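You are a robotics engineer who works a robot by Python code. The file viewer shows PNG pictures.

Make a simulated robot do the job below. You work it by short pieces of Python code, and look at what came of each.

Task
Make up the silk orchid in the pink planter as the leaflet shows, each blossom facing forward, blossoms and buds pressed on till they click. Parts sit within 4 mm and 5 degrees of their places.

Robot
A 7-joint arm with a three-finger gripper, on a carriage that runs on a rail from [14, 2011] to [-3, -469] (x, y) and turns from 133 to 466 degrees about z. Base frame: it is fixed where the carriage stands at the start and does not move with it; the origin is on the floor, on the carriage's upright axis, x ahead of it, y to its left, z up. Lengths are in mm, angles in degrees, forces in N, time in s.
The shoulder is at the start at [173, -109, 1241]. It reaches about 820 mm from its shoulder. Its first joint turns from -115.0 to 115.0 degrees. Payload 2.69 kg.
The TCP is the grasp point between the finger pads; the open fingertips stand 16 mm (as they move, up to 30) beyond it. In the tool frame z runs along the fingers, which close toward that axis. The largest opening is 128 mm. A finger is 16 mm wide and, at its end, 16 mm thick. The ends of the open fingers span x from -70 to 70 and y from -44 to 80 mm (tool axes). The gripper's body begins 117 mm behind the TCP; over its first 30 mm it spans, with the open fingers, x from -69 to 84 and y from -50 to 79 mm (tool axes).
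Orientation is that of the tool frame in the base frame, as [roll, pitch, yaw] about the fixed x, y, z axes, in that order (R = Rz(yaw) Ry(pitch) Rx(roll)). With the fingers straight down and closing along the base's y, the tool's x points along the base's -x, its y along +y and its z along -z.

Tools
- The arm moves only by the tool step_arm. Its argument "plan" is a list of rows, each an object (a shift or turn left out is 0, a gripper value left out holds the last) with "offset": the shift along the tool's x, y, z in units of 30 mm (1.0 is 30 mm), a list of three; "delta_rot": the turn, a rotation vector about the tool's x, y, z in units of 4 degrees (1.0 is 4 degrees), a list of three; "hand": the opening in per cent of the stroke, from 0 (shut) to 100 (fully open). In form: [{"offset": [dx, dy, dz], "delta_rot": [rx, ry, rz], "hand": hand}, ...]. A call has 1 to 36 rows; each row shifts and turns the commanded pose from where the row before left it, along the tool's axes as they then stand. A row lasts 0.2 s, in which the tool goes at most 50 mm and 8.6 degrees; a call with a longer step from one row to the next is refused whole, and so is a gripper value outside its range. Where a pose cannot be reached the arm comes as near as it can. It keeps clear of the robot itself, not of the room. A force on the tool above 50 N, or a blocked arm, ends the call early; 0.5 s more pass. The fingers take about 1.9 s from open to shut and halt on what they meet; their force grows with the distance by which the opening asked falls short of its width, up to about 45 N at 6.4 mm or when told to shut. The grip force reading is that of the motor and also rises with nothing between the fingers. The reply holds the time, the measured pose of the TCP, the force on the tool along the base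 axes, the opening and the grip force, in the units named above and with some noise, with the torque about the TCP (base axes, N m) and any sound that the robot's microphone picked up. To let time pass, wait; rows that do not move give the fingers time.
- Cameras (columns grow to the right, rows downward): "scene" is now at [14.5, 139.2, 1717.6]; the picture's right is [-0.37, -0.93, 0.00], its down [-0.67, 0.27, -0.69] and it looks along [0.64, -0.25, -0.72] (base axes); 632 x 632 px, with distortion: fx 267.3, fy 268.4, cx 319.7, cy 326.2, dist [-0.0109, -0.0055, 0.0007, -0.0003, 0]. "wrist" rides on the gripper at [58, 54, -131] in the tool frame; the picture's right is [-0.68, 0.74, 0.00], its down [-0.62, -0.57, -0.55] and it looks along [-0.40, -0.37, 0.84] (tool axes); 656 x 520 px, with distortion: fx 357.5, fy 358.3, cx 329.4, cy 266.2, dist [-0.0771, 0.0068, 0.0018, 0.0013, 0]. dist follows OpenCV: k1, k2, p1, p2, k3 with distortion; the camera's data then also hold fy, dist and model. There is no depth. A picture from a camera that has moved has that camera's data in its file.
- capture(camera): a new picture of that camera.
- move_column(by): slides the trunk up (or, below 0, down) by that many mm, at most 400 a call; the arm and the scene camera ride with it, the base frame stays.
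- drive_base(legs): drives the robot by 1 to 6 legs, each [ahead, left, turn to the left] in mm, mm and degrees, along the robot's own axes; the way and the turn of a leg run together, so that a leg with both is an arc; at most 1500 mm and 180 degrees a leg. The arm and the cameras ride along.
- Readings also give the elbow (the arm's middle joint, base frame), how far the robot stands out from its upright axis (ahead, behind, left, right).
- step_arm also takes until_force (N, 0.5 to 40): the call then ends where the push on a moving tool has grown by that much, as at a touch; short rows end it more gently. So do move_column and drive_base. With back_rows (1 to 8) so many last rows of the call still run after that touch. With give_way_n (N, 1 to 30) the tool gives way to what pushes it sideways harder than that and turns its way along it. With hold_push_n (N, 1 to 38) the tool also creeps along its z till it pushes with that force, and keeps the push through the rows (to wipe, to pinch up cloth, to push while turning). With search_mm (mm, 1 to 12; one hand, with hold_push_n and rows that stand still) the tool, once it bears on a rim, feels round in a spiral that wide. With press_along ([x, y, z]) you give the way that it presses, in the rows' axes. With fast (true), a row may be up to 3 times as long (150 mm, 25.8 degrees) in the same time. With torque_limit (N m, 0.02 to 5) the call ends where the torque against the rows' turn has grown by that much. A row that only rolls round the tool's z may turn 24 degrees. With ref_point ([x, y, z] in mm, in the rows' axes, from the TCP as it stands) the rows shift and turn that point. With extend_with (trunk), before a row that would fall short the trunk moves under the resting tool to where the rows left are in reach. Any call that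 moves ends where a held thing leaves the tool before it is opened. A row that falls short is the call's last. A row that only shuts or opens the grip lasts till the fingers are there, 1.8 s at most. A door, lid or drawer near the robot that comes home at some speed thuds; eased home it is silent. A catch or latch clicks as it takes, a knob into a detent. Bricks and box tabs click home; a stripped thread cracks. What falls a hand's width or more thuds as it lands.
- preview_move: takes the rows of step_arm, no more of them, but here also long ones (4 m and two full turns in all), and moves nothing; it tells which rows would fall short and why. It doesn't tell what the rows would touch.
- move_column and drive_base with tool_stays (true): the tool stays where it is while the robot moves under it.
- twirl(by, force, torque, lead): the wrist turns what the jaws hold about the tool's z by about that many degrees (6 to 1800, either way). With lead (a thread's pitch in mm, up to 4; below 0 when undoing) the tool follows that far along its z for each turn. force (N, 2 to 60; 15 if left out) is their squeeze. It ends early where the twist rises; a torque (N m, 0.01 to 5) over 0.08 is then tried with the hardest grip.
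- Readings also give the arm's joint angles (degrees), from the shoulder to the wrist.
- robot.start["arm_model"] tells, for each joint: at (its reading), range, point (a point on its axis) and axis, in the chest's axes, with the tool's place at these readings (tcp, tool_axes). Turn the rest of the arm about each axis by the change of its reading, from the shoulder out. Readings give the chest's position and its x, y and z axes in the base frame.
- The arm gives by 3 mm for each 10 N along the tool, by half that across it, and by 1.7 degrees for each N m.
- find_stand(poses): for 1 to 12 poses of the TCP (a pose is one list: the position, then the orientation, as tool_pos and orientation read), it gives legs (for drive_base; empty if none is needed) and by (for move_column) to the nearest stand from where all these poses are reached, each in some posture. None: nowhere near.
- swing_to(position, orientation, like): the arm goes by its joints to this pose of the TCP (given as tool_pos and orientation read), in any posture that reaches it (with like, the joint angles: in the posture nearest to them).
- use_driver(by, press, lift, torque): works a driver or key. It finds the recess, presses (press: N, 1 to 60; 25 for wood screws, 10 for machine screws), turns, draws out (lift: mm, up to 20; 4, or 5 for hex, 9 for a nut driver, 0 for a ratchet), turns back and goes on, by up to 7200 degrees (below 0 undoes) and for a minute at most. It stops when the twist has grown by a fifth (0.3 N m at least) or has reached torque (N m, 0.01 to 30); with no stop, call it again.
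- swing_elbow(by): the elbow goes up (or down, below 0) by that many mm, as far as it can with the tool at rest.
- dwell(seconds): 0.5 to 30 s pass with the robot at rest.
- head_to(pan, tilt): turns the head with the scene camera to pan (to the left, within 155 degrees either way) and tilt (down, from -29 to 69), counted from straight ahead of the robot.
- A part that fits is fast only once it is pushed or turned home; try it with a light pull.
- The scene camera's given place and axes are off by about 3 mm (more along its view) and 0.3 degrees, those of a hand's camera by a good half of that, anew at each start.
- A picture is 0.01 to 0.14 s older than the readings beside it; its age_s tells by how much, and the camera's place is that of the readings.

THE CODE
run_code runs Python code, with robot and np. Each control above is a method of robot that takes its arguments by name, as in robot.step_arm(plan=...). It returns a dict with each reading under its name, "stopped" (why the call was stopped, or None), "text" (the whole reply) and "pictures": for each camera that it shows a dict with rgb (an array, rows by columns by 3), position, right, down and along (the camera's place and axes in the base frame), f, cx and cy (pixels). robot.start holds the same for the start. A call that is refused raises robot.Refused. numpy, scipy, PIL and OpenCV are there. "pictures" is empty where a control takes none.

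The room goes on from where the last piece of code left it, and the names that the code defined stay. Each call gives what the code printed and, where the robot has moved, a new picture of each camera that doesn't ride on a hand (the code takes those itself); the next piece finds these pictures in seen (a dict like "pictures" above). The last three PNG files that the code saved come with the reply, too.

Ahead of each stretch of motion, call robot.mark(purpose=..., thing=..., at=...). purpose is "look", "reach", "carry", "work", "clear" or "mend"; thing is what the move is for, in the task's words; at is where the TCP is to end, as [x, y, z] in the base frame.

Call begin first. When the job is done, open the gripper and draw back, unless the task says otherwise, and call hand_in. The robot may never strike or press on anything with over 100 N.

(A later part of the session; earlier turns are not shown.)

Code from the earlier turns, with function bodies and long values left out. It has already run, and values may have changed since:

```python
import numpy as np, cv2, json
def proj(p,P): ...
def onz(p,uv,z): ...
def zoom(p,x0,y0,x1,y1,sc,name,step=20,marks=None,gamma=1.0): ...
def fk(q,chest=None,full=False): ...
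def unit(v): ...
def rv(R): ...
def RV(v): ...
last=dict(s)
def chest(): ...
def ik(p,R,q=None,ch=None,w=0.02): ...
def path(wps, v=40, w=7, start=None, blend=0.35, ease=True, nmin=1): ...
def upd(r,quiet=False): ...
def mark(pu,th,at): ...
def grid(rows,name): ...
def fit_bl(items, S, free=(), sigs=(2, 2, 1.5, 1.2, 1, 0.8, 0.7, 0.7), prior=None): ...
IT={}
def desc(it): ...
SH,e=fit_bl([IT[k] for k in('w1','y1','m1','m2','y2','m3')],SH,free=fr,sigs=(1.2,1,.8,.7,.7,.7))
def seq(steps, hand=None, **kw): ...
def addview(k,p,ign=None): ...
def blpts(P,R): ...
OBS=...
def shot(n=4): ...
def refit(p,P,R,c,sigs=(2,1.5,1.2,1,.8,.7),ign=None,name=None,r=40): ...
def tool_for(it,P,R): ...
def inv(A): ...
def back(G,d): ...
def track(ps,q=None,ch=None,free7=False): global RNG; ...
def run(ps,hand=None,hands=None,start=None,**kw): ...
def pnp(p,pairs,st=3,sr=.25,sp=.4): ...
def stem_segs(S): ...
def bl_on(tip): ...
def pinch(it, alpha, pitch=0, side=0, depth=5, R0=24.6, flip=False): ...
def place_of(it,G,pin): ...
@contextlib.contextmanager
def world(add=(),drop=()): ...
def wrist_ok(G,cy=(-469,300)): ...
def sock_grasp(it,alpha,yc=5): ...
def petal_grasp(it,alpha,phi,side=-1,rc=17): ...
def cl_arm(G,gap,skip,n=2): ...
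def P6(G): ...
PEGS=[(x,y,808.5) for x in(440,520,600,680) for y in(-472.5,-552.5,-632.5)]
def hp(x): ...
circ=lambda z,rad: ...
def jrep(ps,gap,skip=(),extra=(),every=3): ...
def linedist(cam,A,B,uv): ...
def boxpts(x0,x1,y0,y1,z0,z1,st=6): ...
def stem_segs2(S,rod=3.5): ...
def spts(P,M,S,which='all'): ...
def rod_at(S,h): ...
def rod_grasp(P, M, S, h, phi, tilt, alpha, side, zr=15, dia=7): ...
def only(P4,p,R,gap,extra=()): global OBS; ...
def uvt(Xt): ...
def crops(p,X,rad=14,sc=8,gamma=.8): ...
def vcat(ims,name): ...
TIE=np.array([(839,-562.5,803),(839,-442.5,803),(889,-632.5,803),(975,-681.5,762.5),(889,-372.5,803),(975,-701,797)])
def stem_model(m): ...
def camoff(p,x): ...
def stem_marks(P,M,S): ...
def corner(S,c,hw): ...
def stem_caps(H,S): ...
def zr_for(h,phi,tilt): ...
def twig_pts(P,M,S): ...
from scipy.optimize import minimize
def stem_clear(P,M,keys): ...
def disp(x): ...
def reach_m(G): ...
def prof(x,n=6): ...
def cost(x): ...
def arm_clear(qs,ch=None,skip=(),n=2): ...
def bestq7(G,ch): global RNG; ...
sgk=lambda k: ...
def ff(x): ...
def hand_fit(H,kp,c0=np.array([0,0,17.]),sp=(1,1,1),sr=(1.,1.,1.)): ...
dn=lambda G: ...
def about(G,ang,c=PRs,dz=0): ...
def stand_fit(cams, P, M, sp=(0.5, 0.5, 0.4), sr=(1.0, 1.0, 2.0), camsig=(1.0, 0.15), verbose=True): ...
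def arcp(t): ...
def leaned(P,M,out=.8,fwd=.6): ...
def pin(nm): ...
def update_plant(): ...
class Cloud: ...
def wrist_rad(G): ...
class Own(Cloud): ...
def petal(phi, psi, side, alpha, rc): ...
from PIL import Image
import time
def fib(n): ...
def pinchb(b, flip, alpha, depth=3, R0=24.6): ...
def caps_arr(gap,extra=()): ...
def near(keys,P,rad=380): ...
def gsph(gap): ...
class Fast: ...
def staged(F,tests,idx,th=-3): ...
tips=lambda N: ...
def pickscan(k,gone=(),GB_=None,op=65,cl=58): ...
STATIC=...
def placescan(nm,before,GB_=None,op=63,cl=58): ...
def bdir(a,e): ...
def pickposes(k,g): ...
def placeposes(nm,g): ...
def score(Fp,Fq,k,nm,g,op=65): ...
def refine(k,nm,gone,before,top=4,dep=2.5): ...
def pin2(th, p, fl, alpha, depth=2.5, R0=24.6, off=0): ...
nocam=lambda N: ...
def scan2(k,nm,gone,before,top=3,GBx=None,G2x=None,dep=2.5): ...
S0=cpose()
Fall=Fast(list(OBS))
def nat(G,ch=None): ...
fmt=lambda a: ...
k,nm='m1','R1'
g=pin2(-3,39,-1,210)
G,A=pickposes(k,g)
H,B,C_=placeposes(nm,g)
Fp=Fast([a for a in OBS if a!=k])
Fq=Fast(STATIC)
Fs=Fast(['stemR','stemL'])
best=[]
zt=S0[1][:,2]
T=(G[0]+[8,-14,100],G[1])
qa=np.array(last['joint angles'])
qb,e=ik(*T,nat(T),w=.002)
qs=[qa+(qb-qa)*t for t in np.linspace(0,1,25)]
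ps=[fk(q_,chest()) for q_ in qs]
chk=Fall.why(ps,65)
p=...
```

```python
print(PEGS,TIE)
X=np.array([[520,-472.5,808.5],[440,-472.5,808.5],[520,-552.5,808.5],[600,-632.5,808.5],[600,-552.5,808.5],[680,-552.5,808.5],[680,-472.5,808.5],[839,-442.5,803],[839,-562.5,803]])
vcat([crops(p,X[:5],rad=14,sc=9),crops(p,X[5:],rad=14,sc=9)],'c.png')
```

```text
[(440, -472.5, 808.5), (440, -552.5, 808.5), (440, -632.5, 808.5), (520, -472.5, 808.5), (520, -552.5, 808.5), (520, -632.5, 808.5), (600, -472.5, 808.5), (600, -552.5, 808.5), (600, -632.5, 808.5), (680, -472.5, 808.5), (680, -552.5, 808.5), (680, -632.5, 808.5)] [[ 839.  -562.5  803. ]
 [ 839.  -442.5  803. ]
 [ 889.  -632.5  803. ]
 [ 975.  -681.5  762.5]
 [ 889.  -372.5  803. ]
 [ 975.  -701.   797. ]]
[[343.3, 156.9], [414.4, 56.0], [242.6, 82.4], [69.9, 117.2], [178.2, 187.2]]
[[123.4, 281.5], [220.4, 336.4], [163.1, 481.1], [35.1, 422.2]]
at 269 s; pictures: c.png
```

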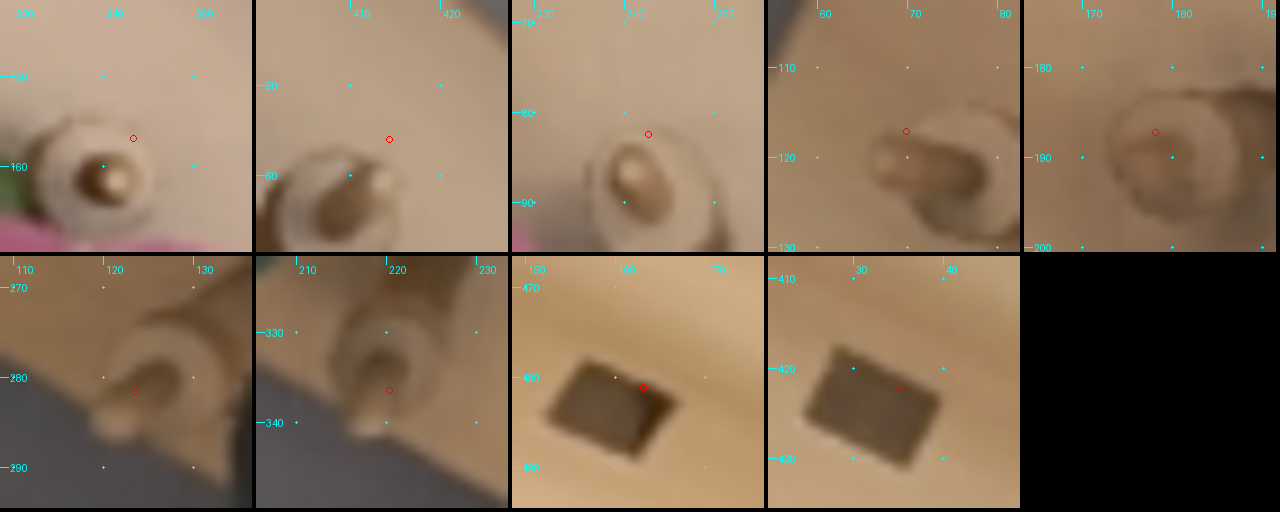

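```python
U=[(341.3,161.6),(413.4,60.6),(240.6,86.6),(67.8,121.2),(176,191),(121.2,285.2),(218,340),(159.6,483.6),(32,424.4)]
pc=pnp(p,list(zip(X,U))); print('tool',pc['tool'][0],'offset',pc['tool'][0]-p['tool'][0],rv(pc['tool'][1]@p['tool'][1].T))
ims=[]
for k_ in['m1','m2','m4','y1','y2','w3']:
    it=refit(pc,IT[k_]['P'],IT[k_]['R'],k_[0]); print('   was',desc(IT[k_])); addview(k_,pc); fit_bl([IT[k_]],SH,sigs=(1.5,1.2,1,.8,.7,.7)); print('   all',desc(IT[k_])); OBS[k_]=blpts(IT[k_]['P'],IT[k_]['R'])
    ims.append(IT[k_]['views'][-1].draw(IT[k_]['P'],IT[k_]['R'],SH,400))
grid([ims[:3],ims[3:]],'fit.png')
L_=OBS['leafR'][:,:3]; uv=proj(pc,L_); zoom(pc,350,290,560,440,5,'z.png',marks=[tuple(u) for u in uv[::2]])
```

```text
pnp [-3.35 -0.43 -0.97 -0.03 -0.05  0.3 ] res px [ 0.2 -0.1 -0.3  0.2  0.2  0.1 -0.1 -0.6 -0.1  0.1 -0.3 -0.3 -0.3  0.1  0.5  0.1  0.4  0.1] sd [0.47 0.73 0.37]
tool [ 560.72 -467.67  909.71] offset [-3.41 -0.38 -0.97] [-0.03 -0.05  0.3 ]
P [ 537.63 -469.37  793.27] az 41.7 el 35.3 roll 9.9 rms 8.6 | in tool [-10.    -9.88 117.89] normal [-0.56 -0.31 -0.77] up [ 0.67  0.37 -0.64]
   was P [ 538.72 -469.24  795.19] az 40.7 el 35.7 roll 11.9
   all P [ 538.34 -469.62  795.15] az 40.7 el 34.9 roll 11.3
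P [ 549.36 -569.04  790.31] az -126.2 el 54.9 roll 32.4 rms 7.3 | in tool [ 84.99 -41.54 125.35] normal [ 0.62  0.45 -0.64] up [-0.17  0.88  0.44]
   was P [ 549.19 -568.77  791.91] az -126.7 el 53.4 roll 34.5
   all P [ 549.28 -568.57  792.11] az -126.1 el 54.1 roll 33.2
P [ 745.53 -451.78  783.72] az 177.1 el 34.3 roll 10.7 rms 6.7 | in tool [ -63.37 -204.89   65.48] normal [ 0.17  0.94 -0.3 ] up [-0.18 -0.27 -0.95]
   was P [ 748.4  -452.51  783.66] az 175.4 el 33.9 roll 11.4
   all P [ 747.17 -451.96  783.84] az 176.4 el 35.0 roll 11.2
P [ 629.67 -423.8   785.7 ] az 59.1 el 34.7 roll 10.0 rms 8.7 | in tool [-70.98 -89.6   94.83] normal [-0.68 -0.11 -0.72] up [ 0.7   0.2  -0.69]
   was P [ 633.54 -423.45  780.93] az 58.7 el 35.2 roll 10.7
   all P [ 633.5  -423.52  780.6 ] az 59.7 el 34.6 roll 9.8
P [ 719.32 -361.23  780.66] az 44.8 el 37.0 roll -4.1 rms 16.2 | in tool [-147.82 -163.01   68.68] normal [-0.57 -0.26 -0.78] up [ 0.54  0.6  -0.59]
   was P [ 721.84 -363.04  782.02] az 45.5 el 35.8 roll -9.6
   all P [ 721.69 -362.87  782.24] az 45.3 el 36.0 roll -9.4
P [ 398.36 -310.38  779.17] az 20.1 el 36.5 roll -8.5 rms 11.6 | in tool [-143.79  149.18  158.79] normal [-0.32 -0.5  -0.81] up [ 0.23  0.78 -0.57]
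   was P [ 402.92 -310.67  780.77] az 19.9 el 36.1 roll -7.7
   all P [ 401.94 -314.96  785.63] az 21.3 el 35.5 roll -9.1
at 269 s; pictures: fit.png, z.png
```

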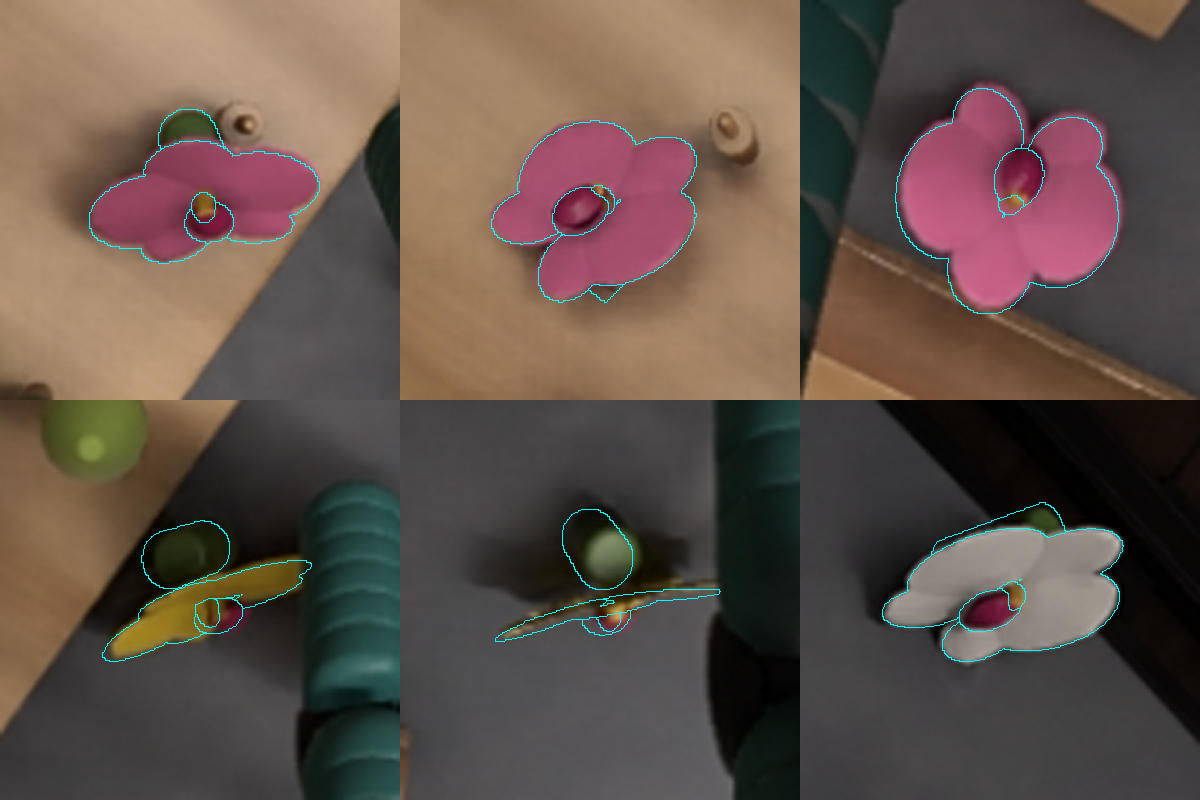

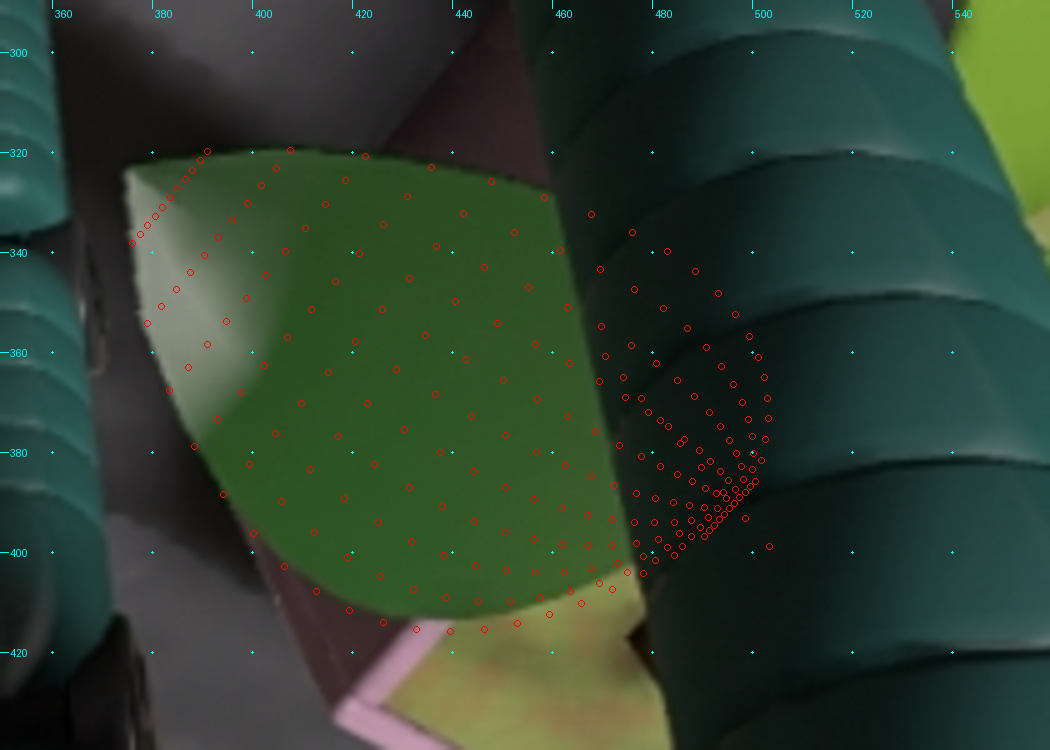

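```python
for lf in['leafR','leafF','leafL','leafB','leafFR','leafFL']:
    Q=OBS[lf]; bl=Q[Q[:,3]<2]; base=Q[Q[:,3]>2][:,:3].mean(0); d=np.linalg.norm((bl[:,:3]-base)[:,:2],axis=1); o=np.argsort(-d); u=unit(np.r_[(bl[o[:9],:2].mean(0)-base[:2]),0]); s_=(bl[:,:3]-base)@u
    lastrow=bl[s_>s_.max()-2]; prevrow=bl[(s_<s_.max()-2)&(s_>s_.max()-10)]; print(lf,len(lastrow),len(prevrow),lastrow[:,:3].mean(0),prevrow[:,:3].mean(0),np.ptp(lastrow[:,:3],axis=0))
Q=OBS['leafR']; bl=Q[Q[:,3]<2]; zt_=bl[bl[:,1]<bl[:,1].min()+2][:,2].mean(); print([onz(pc,(374.3,323.3),z) for z in(zt_-2,zt_,zt_+2)])
```

```text
leafR 11 33 [ 581.56 -416.4   888.84] [ 581.63 -410.64  892.1 ] [6.04 0.07 0.  ]
leafF 11 33 [ 419.1  -250.36  888.84] [ 424.86 -250.43  892.1 ] [0.07 6.04 0.  ]
leafL 11 33 [585.14 -87.9  888.84] [585.07 -93.66 892.1 ] [6.04 0.07 0.  ]
leafB 22 44 [ 707.67 -253.65  883.35] [ 701.95 -253.58  884.95] [ 2.01 12.42  0.64]
leafFR 22 44 [ 482.12 -351.42  880.39] [ 486.27 -347.36  882.65] [6.91 7.08 0.88]
leafFL 22 44 [ 484.58 -151.12  880.39] [ 488.64 -155.27  882.65] [7.08 6.91 0.88]
[array([ 582.61, -417.96,  886.84]), array([ 582.1 , -418.95,  888.84]), array([ 581.58, -419.93,  890.84])]
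at 269 s; pictures: none, as the robot has not moved
```

```python
for lf in['leafR','leafF','leafL','leafB','leafFR','leafFL']:
    Q=OBS[lf]; bl=Q[Q[:,3]<2]; base=Q[Q[:,3]>2][:,:3].mean(0); d=np.linalg.norm((bl[:,:3]-base)[:,:2],axis=1); o=np.argsort(-d)[:11]; c_=bl[o,:3].mean(0); u=unit(np.r_[c_[:2]-base[:2],0]); OBS[lf]=np.r_[Q,[np.r_[c_+2.5*u+[0,0,-1.2],1]]]
Fp=Fast([a for a in OBS if a!=k]); Fq=Fast(STATIC); now=pc['tool']; res_=[]
for th in(-8,-3,2):
  for p_ in(33,36,39,42,46):
    g=pin2(th,p_,-1,210); G,A=pickposes(k,g); H,B,C_=placeposes(nm,g)
    M_=(G[0]+[2,-9,32],G[1]); ps=path([M_,G],start=now,v=6); w=Fp.why(ps,64.5,n=3); res_.append((th,p_,[x[:3] for x in w],Fq.why(B+C_,60,n=1)[0][:3]))
    print(res_[-1])
```

```text
(-8, 33, [(0.9, 'table', 'tip210'), (1.2, 'leafR', 'k1_210'), (2.3, 'pegboard', 'tip210')], (3.1, 'stemR', 'tip330'))
(-8, 36, [(1.3, 'leafR', 'k1_210'), (3.4, 'pegboard', 'tip210'), (3.7, 'table', 'tip210')], (3.2, 'stemR', 'tip330'))
(-8, 39, [(1.5, 'leafR', 'k1_210'), (4.7, 'pegboard', 'tip210'), (10.4, 'y1', 'k1_210')], (3.2, 'stemR', 'tip330'))
(-8, 42, [(1.4, 'leafR', 'prox210'), (5.9, 'pegboard', 'tip210'), (12.4, 'y1', 'k1_210')], (3.3, 'stemR', 'tip330'))
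(-8, 46, [(0.4, 'leafR', 'prox210'), (7.6, 'pegboard', 'tip330'), (13.9, 'pegs', 'tip90')], (3.4, 'stemR', 'tip330'))
(-3, 33, [(0.5, 'leafR', 'k1_210'), (1.4, 'table', 'tip210'), (5.0, 'bud1', 'mid330')], (4.1, 'stemR', 'tip330'))
(-3, 36, [(0.8, 'leafR', 'k1_210'), (4.2, 'table', 'tip210'), (5.5, 'pegboard', 'tip330')], (4.2, 'stemR', 'tip330'))
(-3, 39, [(0.7, 'leafR', 'k1_210'), (5.4, 'pegboard', 'tip330'), (7.1, 'table', 'tip210')], (4.3, 'stemR', 'tip330'))
(-3, 42, [(0.8, 'leafR', 'k1_210'), (5.3, 'pegboard', 'tip330'), (13.4, 'pegs', 'tip90')], (4.4, 'stemR', 'tip330'))
(-3, 46, [(0.9, 'leafR', 'k1_210'), (5.2, 'pegboard', 'tip330'), (13.5, 'pegs', 'tip90')], (4.5, 'stemR', 'tip330'))
(2, 33, [(-0.5, 'leafR', 'k2_210'), (1.9, 'bud1', 'mid330'), (2.2, 'table', 'tip210')], (5.7, 'stemR', 'tip330'))
(2, 36, [(-0.1, 'leafR', 'k1_210'), (3.0, 'pegboard', 'tip330'), (4.9, 'bud1', 'mid330')], (5.9, 'stemR', 'tip330'))
(2, 39, [(-0.1, 'leafR', 'k1_210'), (2.9, 'pegboard', 'tip330'), (7.9, 'bud1', 'mid330')], (6.0, 'stemR', 'tip330'))
(2, 42, [(0.0, 'leafR', 'k1_210'), (2.8, 'pegboard', 'tip330'), (10.8, 'table', 'tip210')], (6.1, 'stemR', 'tip330'))
(2, 46, [(0.2, 'leafR', 'k1_210'), (2.7, 'pegboard', 'tip330'), (13.1, 'pegs', 'tip90')], (6.2, 'stemR', 'tip330'))
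at 269 s; pictures: none, as the robot has not moved
```

```python
for th,p_ in[(-5,37),(-5,39),(-8,39),(-8,41)]:
    g=pin2(th,p_,-1,210); G,A=pickposes(k,g); H,B,C_=placeposes(nm,g)
    for W in [[(-4,-18,75),(-8,-12,25)],[(-8,-22,70),(-10,-14,18)]]:
        ps=path([(G[0]+w,G[1]) for w in W]+[G],start=now,v=5); print(th,p_,W,Fp.why(ps,64.5,n=3),len(ps),Fp.why([G],64.5,n=1))
print(now[0]-G[0])
```

```text
-5 37 [(-4, -18, 75), (-8, -12, 25)] [(-1.4, 'leafR', 'k2_210', 11), (4.9, 'pegboard', 'tip210', 20), (4.9, 'table', 'tip210', 22)] 23 [(4.7, 'leafR', 'prox210', 0)]
-5 37 [(-8, -22, 70), (-10, -14, 18)] [(-0.3, 'leafR', 'k2_210', 12), (3.4, 'pegboard', 'tip210', 21), (4.9, 'table', 'tip210', 23)] 24 [(4.7, 'leafR', 'prox210', 0)]
-5 39 [(-4, -18, 75), (-8, -12, 25)] [(-1.5, 'leafR', 'k2_210', 12), (6.0, 'pegboard', 'tip210', 21), (11.5, 'y1', 'k1_210', 22)] 23 [(3.7, 'leafR', 'prox210', 0)]
-5 39 [(-8, -22, 70), (-10, -14, 18)] [(-0.0, 'leafR', 'k2_210', 12), (4.8, 'pegboard', 'tip210', 21), (11.5, 'y1', 'k1_210', 23)] 24 [(3.7, 'leafR', 'prox210', 0)]
-8 39 [(-4, -18, 75), (-8, -12, 25)] [(-0.9, 'leafR', 'k2_210', 12), (4.3, 'pegboard', 'tip210', 21), (10.4, 'y1', 'k1_210', 22)] 23 [(2.4, 'leafR', 'prox210', 0)]
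-8 39 [(-8, -22, 70), (-10, -14, 18)] [(0.4, 'leafR', 'k2_210', 12), (3.2, 'pegboard', 'tip210', 21), (10.4, 'y1', 'k1_210', 23)] 24 [(2.4, 'leafR', 'prox210', 0)]
-8 41 [(-4, -18, 75), (-8, -12, 25)] [(-1.1, 'leafR', 'k2_210', 12), (5.4, 'pegboard', 'tip210', 21), (11.7, 'y1', 'k1_210', 22)] 23 [(1.5, 'leafR', 'prox210', 0)]
-8 41 [(-8, -22, 70), (-10, -14, 18)] [(0.4, 'leafR', 'k2_210', 13), (4.8, 'pegboard', 'tip210', 21), (11.7, 'y1', 'k1_210', 23)] 24 [(1.5, 'leafR', 'prox210', 0)]
[  4.99 -13.17 100.03]
at 269 s; pictures: none, as the robot has not moved
```

```python
def optpath(F,S,G,W0,gap,extra=None,rot=True,fev=500,cap_=7,n=7,ends=None):
    # waypoints as shifts and turns from G; widest clearance, with a small price on detours
    W0=np.array([np.r_[w,np.zeros(6-len(w))] for w in W0],float); m=6 if rot else 3
    def wps(x): W=W0.copy(); W[:,:m]+=x.reshape(-1,m); return [(G[0]+w[:3],RV(w[3:])@G[1]) for w in W]
    def dense(x):
        W=[S]+wps(x)+[G]; return [(a[0]*(1-t)+b[0]*t,RV(t*rv(b[1]@a[1].T))@a[1]) for a,b in zip(W,W[1:]) for t in np.linspace(0,1,n+1)[1:]]
    def f_(x):
        c=F(dense(x),gap,extra=extra); return (np.exp(-(c.clip(max=cap_+4)-cap_)/2)).mean()+2e-4*(x**2).sum()
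    r=minimize(f_,np.zeros(len(W0)*m),method='Powell',options=dict(maxfev=fev,xtol=.5,ftol=1e-2,direc=np.eye(len(W0)*m)*3)); return wps(r.x),r.x.reshape(-1,m)
t=time.time()
for th,p_ in[(-3,36),(0,37)]:
    g=pin2(th,p_,-1,210); G,A=pickposes(k,g)
    W,x=optpath(Fp,now,G,[(5,-15,62),(2,-10,32),(0,-3,14)],64.5,fev=900); print(th,p_,x.round(),Fp.why(path(W+[G],start=now,v=5),64.5,n=4),round(time.time()-t)); globals()['W_%d'%p_]=(W,G,g)
```

```text
-3 36 [[ 5. -8.  7.  4. -3. -8.]
 [ 0. -0.  0. -0.  1. -3.]
 [ 4.  1.  6.  8.  3. -3.]] [(4.2, 'table', 'tip210', 23), (5.5, 'pegboard', 'tip330', 23), (6.1, 'leafR', 'prox210', 23), (8.0, 'bud1', 'mid330', 23)] 29
0 37 [[18. -5.  4.  2. -2. -7.]
 [ 2.  0.  0. -0.  0. -2.]
 [-1. -1.  6.  2.  5. -3.]] [(3.9, 'pegboard', 'tip330', 24), (5.6, 'table', 'tip210', 24), (6.9, 'leafR', 'prox210', 24), (7.1, 'bud1', 'mid330', 24)] 53
at 269 s; pictures: none, as the robot has not moved
```

```python
W,G,g=W_36; mark('reach','magenta blossom',G[0]); ps=path(W,start=now,v=30,w=6); print(len(ps),Fp.why(path(W,start=now,v=5),64.5,n=2))
run(ps,start=now); p=shot(); it=refit(p,IT['m1']['P']+p['tool'][0]-W[-1][0],IT['m1']['R'],'m',name='fit.png')
est=tool_for(it,IT['m1']['P'],IT['m1']['R']); print('est tool',est[0],'planned',W[-1][0],rv(est[1]@W[-1][1].T))
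def big(p,name='wrist_now.png',gamma=.8): Image.fromarray((255*(np.clip(p['rgb'],0,255)/255)**gamma).astype(np.uint8)).resize((1312,1040),Image.LANCZOS).save(name)
big(p)
```

```text
6 [(8.4, 'leafR', 'k1_210', 1), (11.9, 'bud1', 'tip210', 8)]
t 271.2 pos [565.0, -455.6, 827.8] ori [158.4, -4.3, -102.3] F [0.1, 0.3, -1.0] T [-0.03, 0.0, 0.0] gap 64.5 gf 0.0 
 q [27.6, -35.4, 77.6, 57.6, -17.9, 78.5, -92.6] chest [-3.4, -466.8, 1200.2]  
  >> joints allow a turn about the tool's z of: [260.0, -80.0]
 cam-err [ 4.55 -0.49  1.3 ] [ 0.12 -0.05 -0.34]
P [ 541.34 -468.38  791.9 ] az 40.8 el 36.2 roll 10.5 rms 8.2 | in tool [14.9   4.32 42.57] normal [-0.6  -0.22 -0.77] up [ 0.65  0.43 -0.63]
est tool [ 562.12 -456.25  831.32] planned [ 559.79 -454.86  827.41] [-0.24  1.29 -0.03]
at 271 s; pictures: scene, fit.png, wrist_now.png
```

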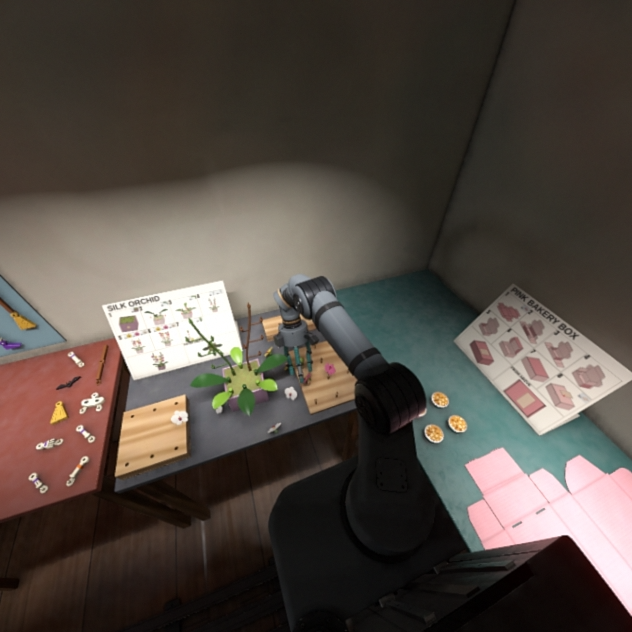

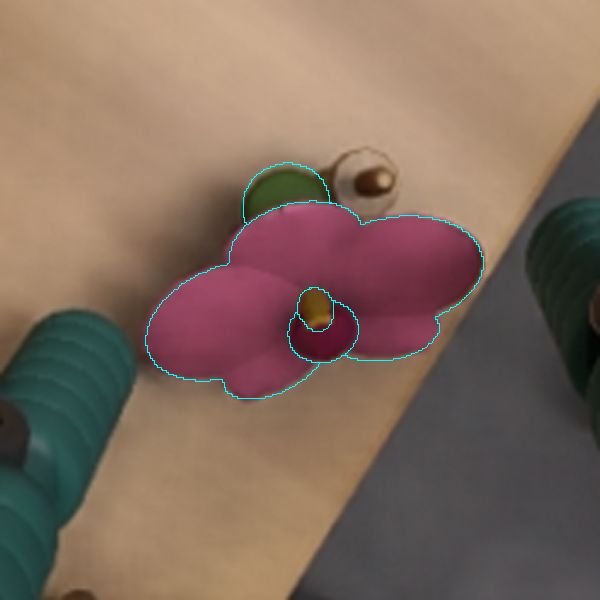

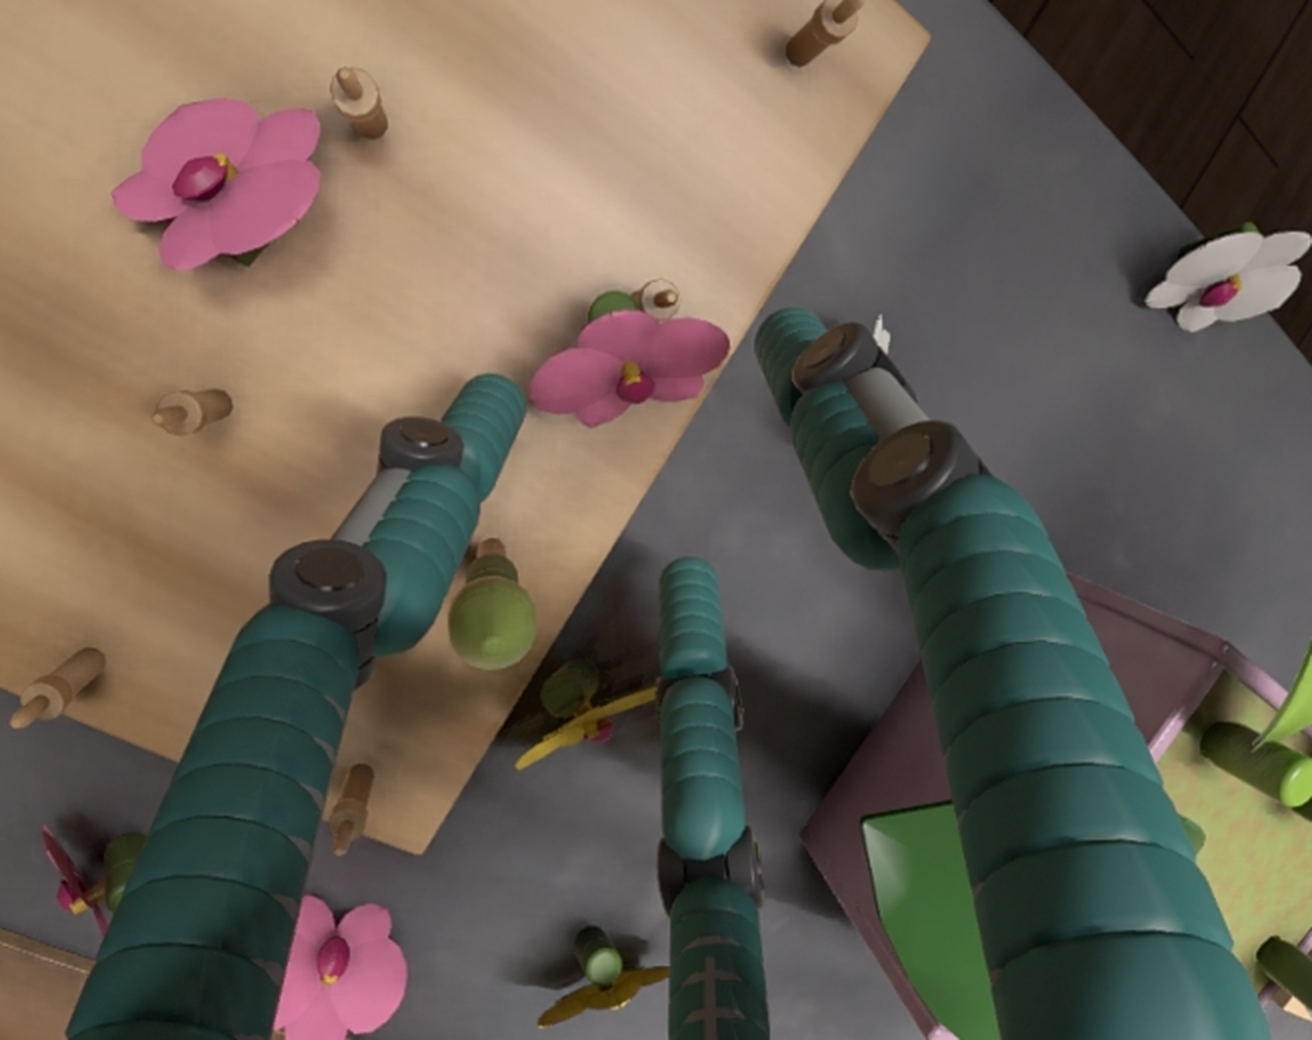

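```python
X=np.array([[520,-472.5,808.5],[520,-552.5,808.5],[600,-552.5,808.5],[680,-552.5,808.5],[680,-472.5,808.5]])
vcat([crops(p,X,rad=14,sc=9)],'c.png')
```

```text
[[337.8, 140.1], [175.6, 29.7], [83.8, 201.3], [13.3, 354.1], [174.2, 417.6]]
at 271 s; pictures: c.png
```

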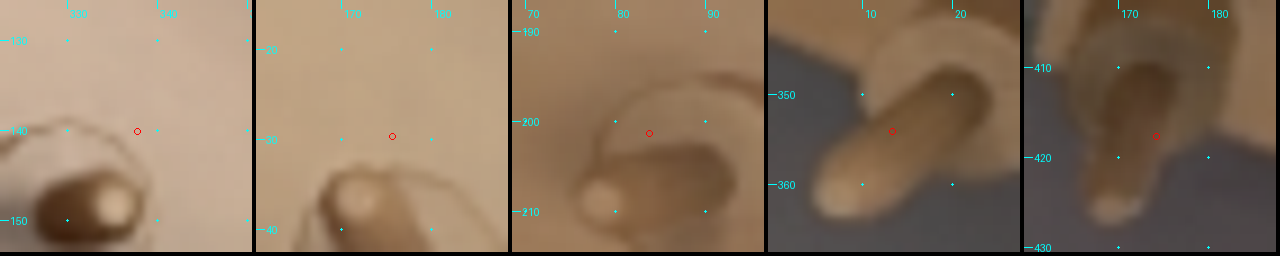

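```python
U=[(335.2,148.4),(171.5,36.7),(78.2,208.8),(7.4,361.4),(168.9,425.8)]
pc2=pnp(p,list(zip(X,U)),st=4); now=pc2['tool']; print('tool',now[0],'planned',W[-1][0],rv(now[1]@W[-1][1].T))
for k_ in['m1','m2']:
    it=refit(pc2,IT[k_]['P'],IT[k_]['R'],k_[0]); addview(k_,pc2); fit_bl([IT[k_]],SH,sigs=(1.5,1.2,1,.8,.7,.7)); print('   all',desc(IT[k_])); OBS[k_]=blpts(IT[k_]['P'],IT[k_]['R'])
G,A=pickposes('m1',g); print(G[0]-now[0],Fp.why(path([G],start=now,v=4),64.5))
vcat([IT['m1']['views'][-1].draw(IT['m1']['P'],IT['m1']['R'],SH,600)],'fit.png')
```

```text
pnp [-3.99 -0.01 -1.88 -0.11 -0.03  0.4 ] res px [-0.1 -0.1  0.1 -0.1  0.2  0.2 -0.1  0.1  0.  -0.1] sd [0.51 0.61 0.3 ]
tool [ 560.11 -455.56  826.74] planned [ 559.79 -454.86  827.41] [ 0.01 -0.08  0.06]
P [ 537.21 -468.78  789.75] az 41.3 el 36.1 roll 10.4 rms 8.2 | in tool [14.85  4.28 42.77] normal [-0.6  -0.22 -0.77] up [ 0.65  0.43 -0.63]
   all P [ 538.02 -469.83  794.96] az 41.9 el 35.1 roll 10.1
P [ 549.34 -569.24  789.25] az -125.6 el 55.2 roll 32.3 rms 9.7 | in tool [110.39 -28.71  37.87] normal [ 0.58  0.5  -0.64] up [-0.13  0.84  0.53]
   all P [ 549.35 -568.3   792.03] az -125.3 el 54.6 roll 33.0
[ -4.5    2.3  -19.21] [(3.4, 'leafR', 'prox210', 5), (4.0, 'table', 'tip210', 5), (6.0, 'pegboard', 'tip330', 5)]
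at 271 s; pictures: fit.png
```

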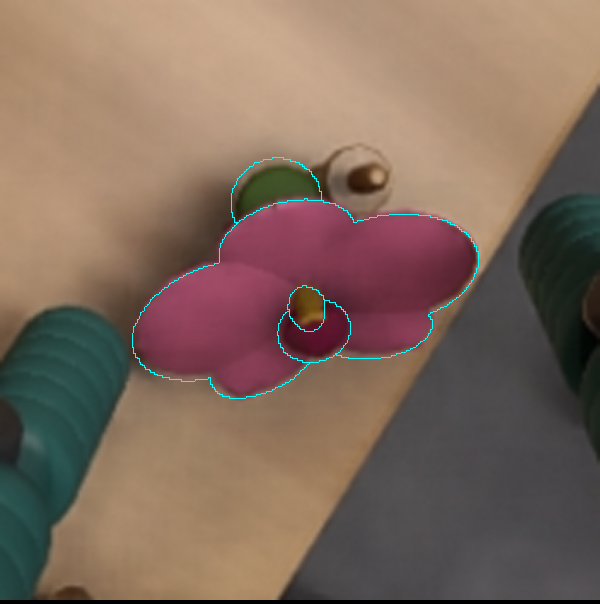

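```python
G=(W_36[1][0]+[-.3,-.3,-.3],W_36[1][1]); print(Fp.why(path([G],start=now,v=4),64.5))
ps=path([G],start=now,v=10,w=4); r=run(ps,start=now,until_force=6)
if not r['stopped']:
    seq([{'g':52}]); p=shot(); pg=p; big(p); it=refit(p,IT['m1']['P']+p['tool'][0]-G[0],IT['m1']['R'],'m',name='fit.png'); print('planned in tool',inv(g)[0],inv(g)[1][:,2],inv(g)[1][:,1])
```

```text
[(3.9, 'table', 'tip210', 5), (5.2, 'pegboard', 'tip330', 5), (6.0, 'leafR', 'prox210', 5)]
t 272.6 pos [560.2, -453.8, 808.0] ori [162.6, -11.3, -100.2] F [0.4, 0.3, 0.3] T [-0.07, -0.03, -0.01] gap 64.5 gf 0.1 
 q [26.9, -39.9, 78.9, 59.9, -23.1, 72.5, -82.1] chest [-3.3, -466.8, 1200.2]  
  >> joints allow a turn about the tool's z of: [260.0, -90.0]
 cam-err [4.41 1.03 0.53] [ 0.2   0.13 -0.13]
t 273.3 pos [559.9, -454.1, 808.4] ori [162.6, -11.4, -100.1] F [0.4, -0.1, 0.7] T [-0.07, 0.08, -0.02] gap 61.4 gf 36.1 
 q [26.8, -39.8, 78.9, 59.9, -23.3, 72.7, -82.2] chest [-3.5, -466.9, 1200.2]  
  >> mean force: [-0.29, -0.06, 0.75]
  >> joints allow a turn about the tool's z of: [260.0, -90.0]
P [ 541.66 -468.94  788.67] az 40.9 el 37.2 roll 10.6 rms 6.7 | in tool [14.7   7.84 26.44] normal [-0.49 -0.26 -0.83] up [ 0.74  0.37 -0.56]
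planned in tool [16.3   9.41 19.7 ] [-0.51 -0.29 -0.81] [ 0.73  0.36 -0.59]
at 273 s; pictures: scene, wrist_now.png, fit.png
```

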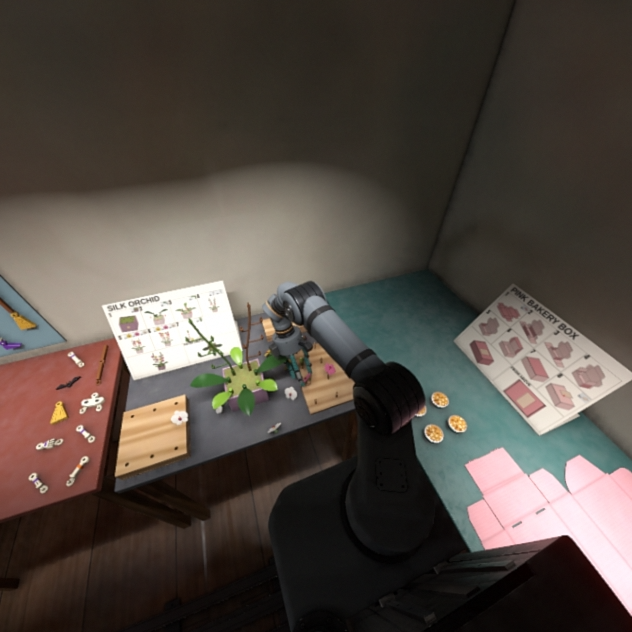

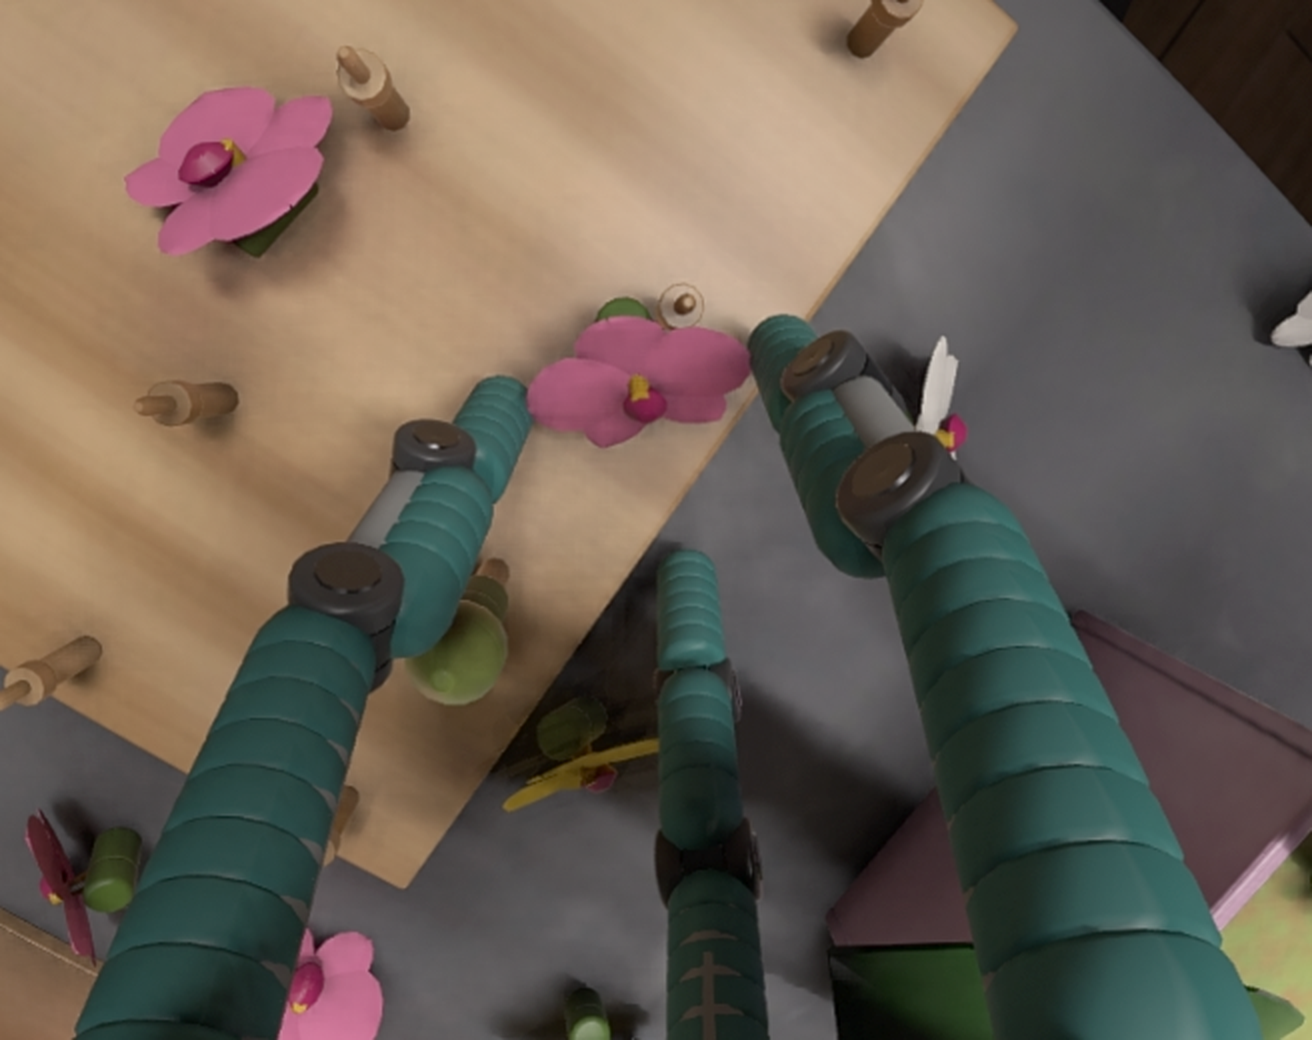

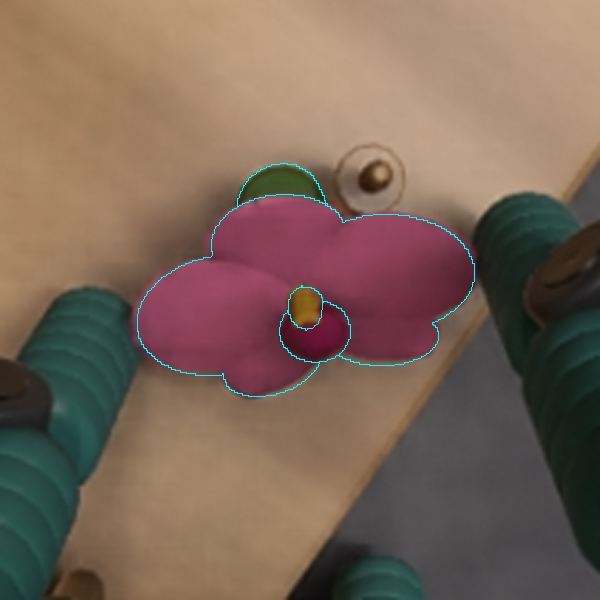

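```python
X=np.array([[520,-472.5,808.5],[520,-552.5,808.5],[600,-552.5,808.5],[680,-552.5,808.5]])
a=crops(pg,X-(G[0]-pg['tool'][0]),rad=14,sc=9)
b=zoom(pg,250,135,390,235,8,None,step=10,gamma=.8); c=zoom(pg,50,35,180,140,8,None,step=10,gamma=.8); vcat([a,b],'c.png'); vcat([c,zoom(pg,0,395,90,490,8,None,step=10,gamma=.7)],'d.png')
```

```text
[[340.3, 152.3], [168.1, 29.4], [67.7, 206.1], [-5.2, 355.5]]
at 273 s; pictures: c.png, d.png
```

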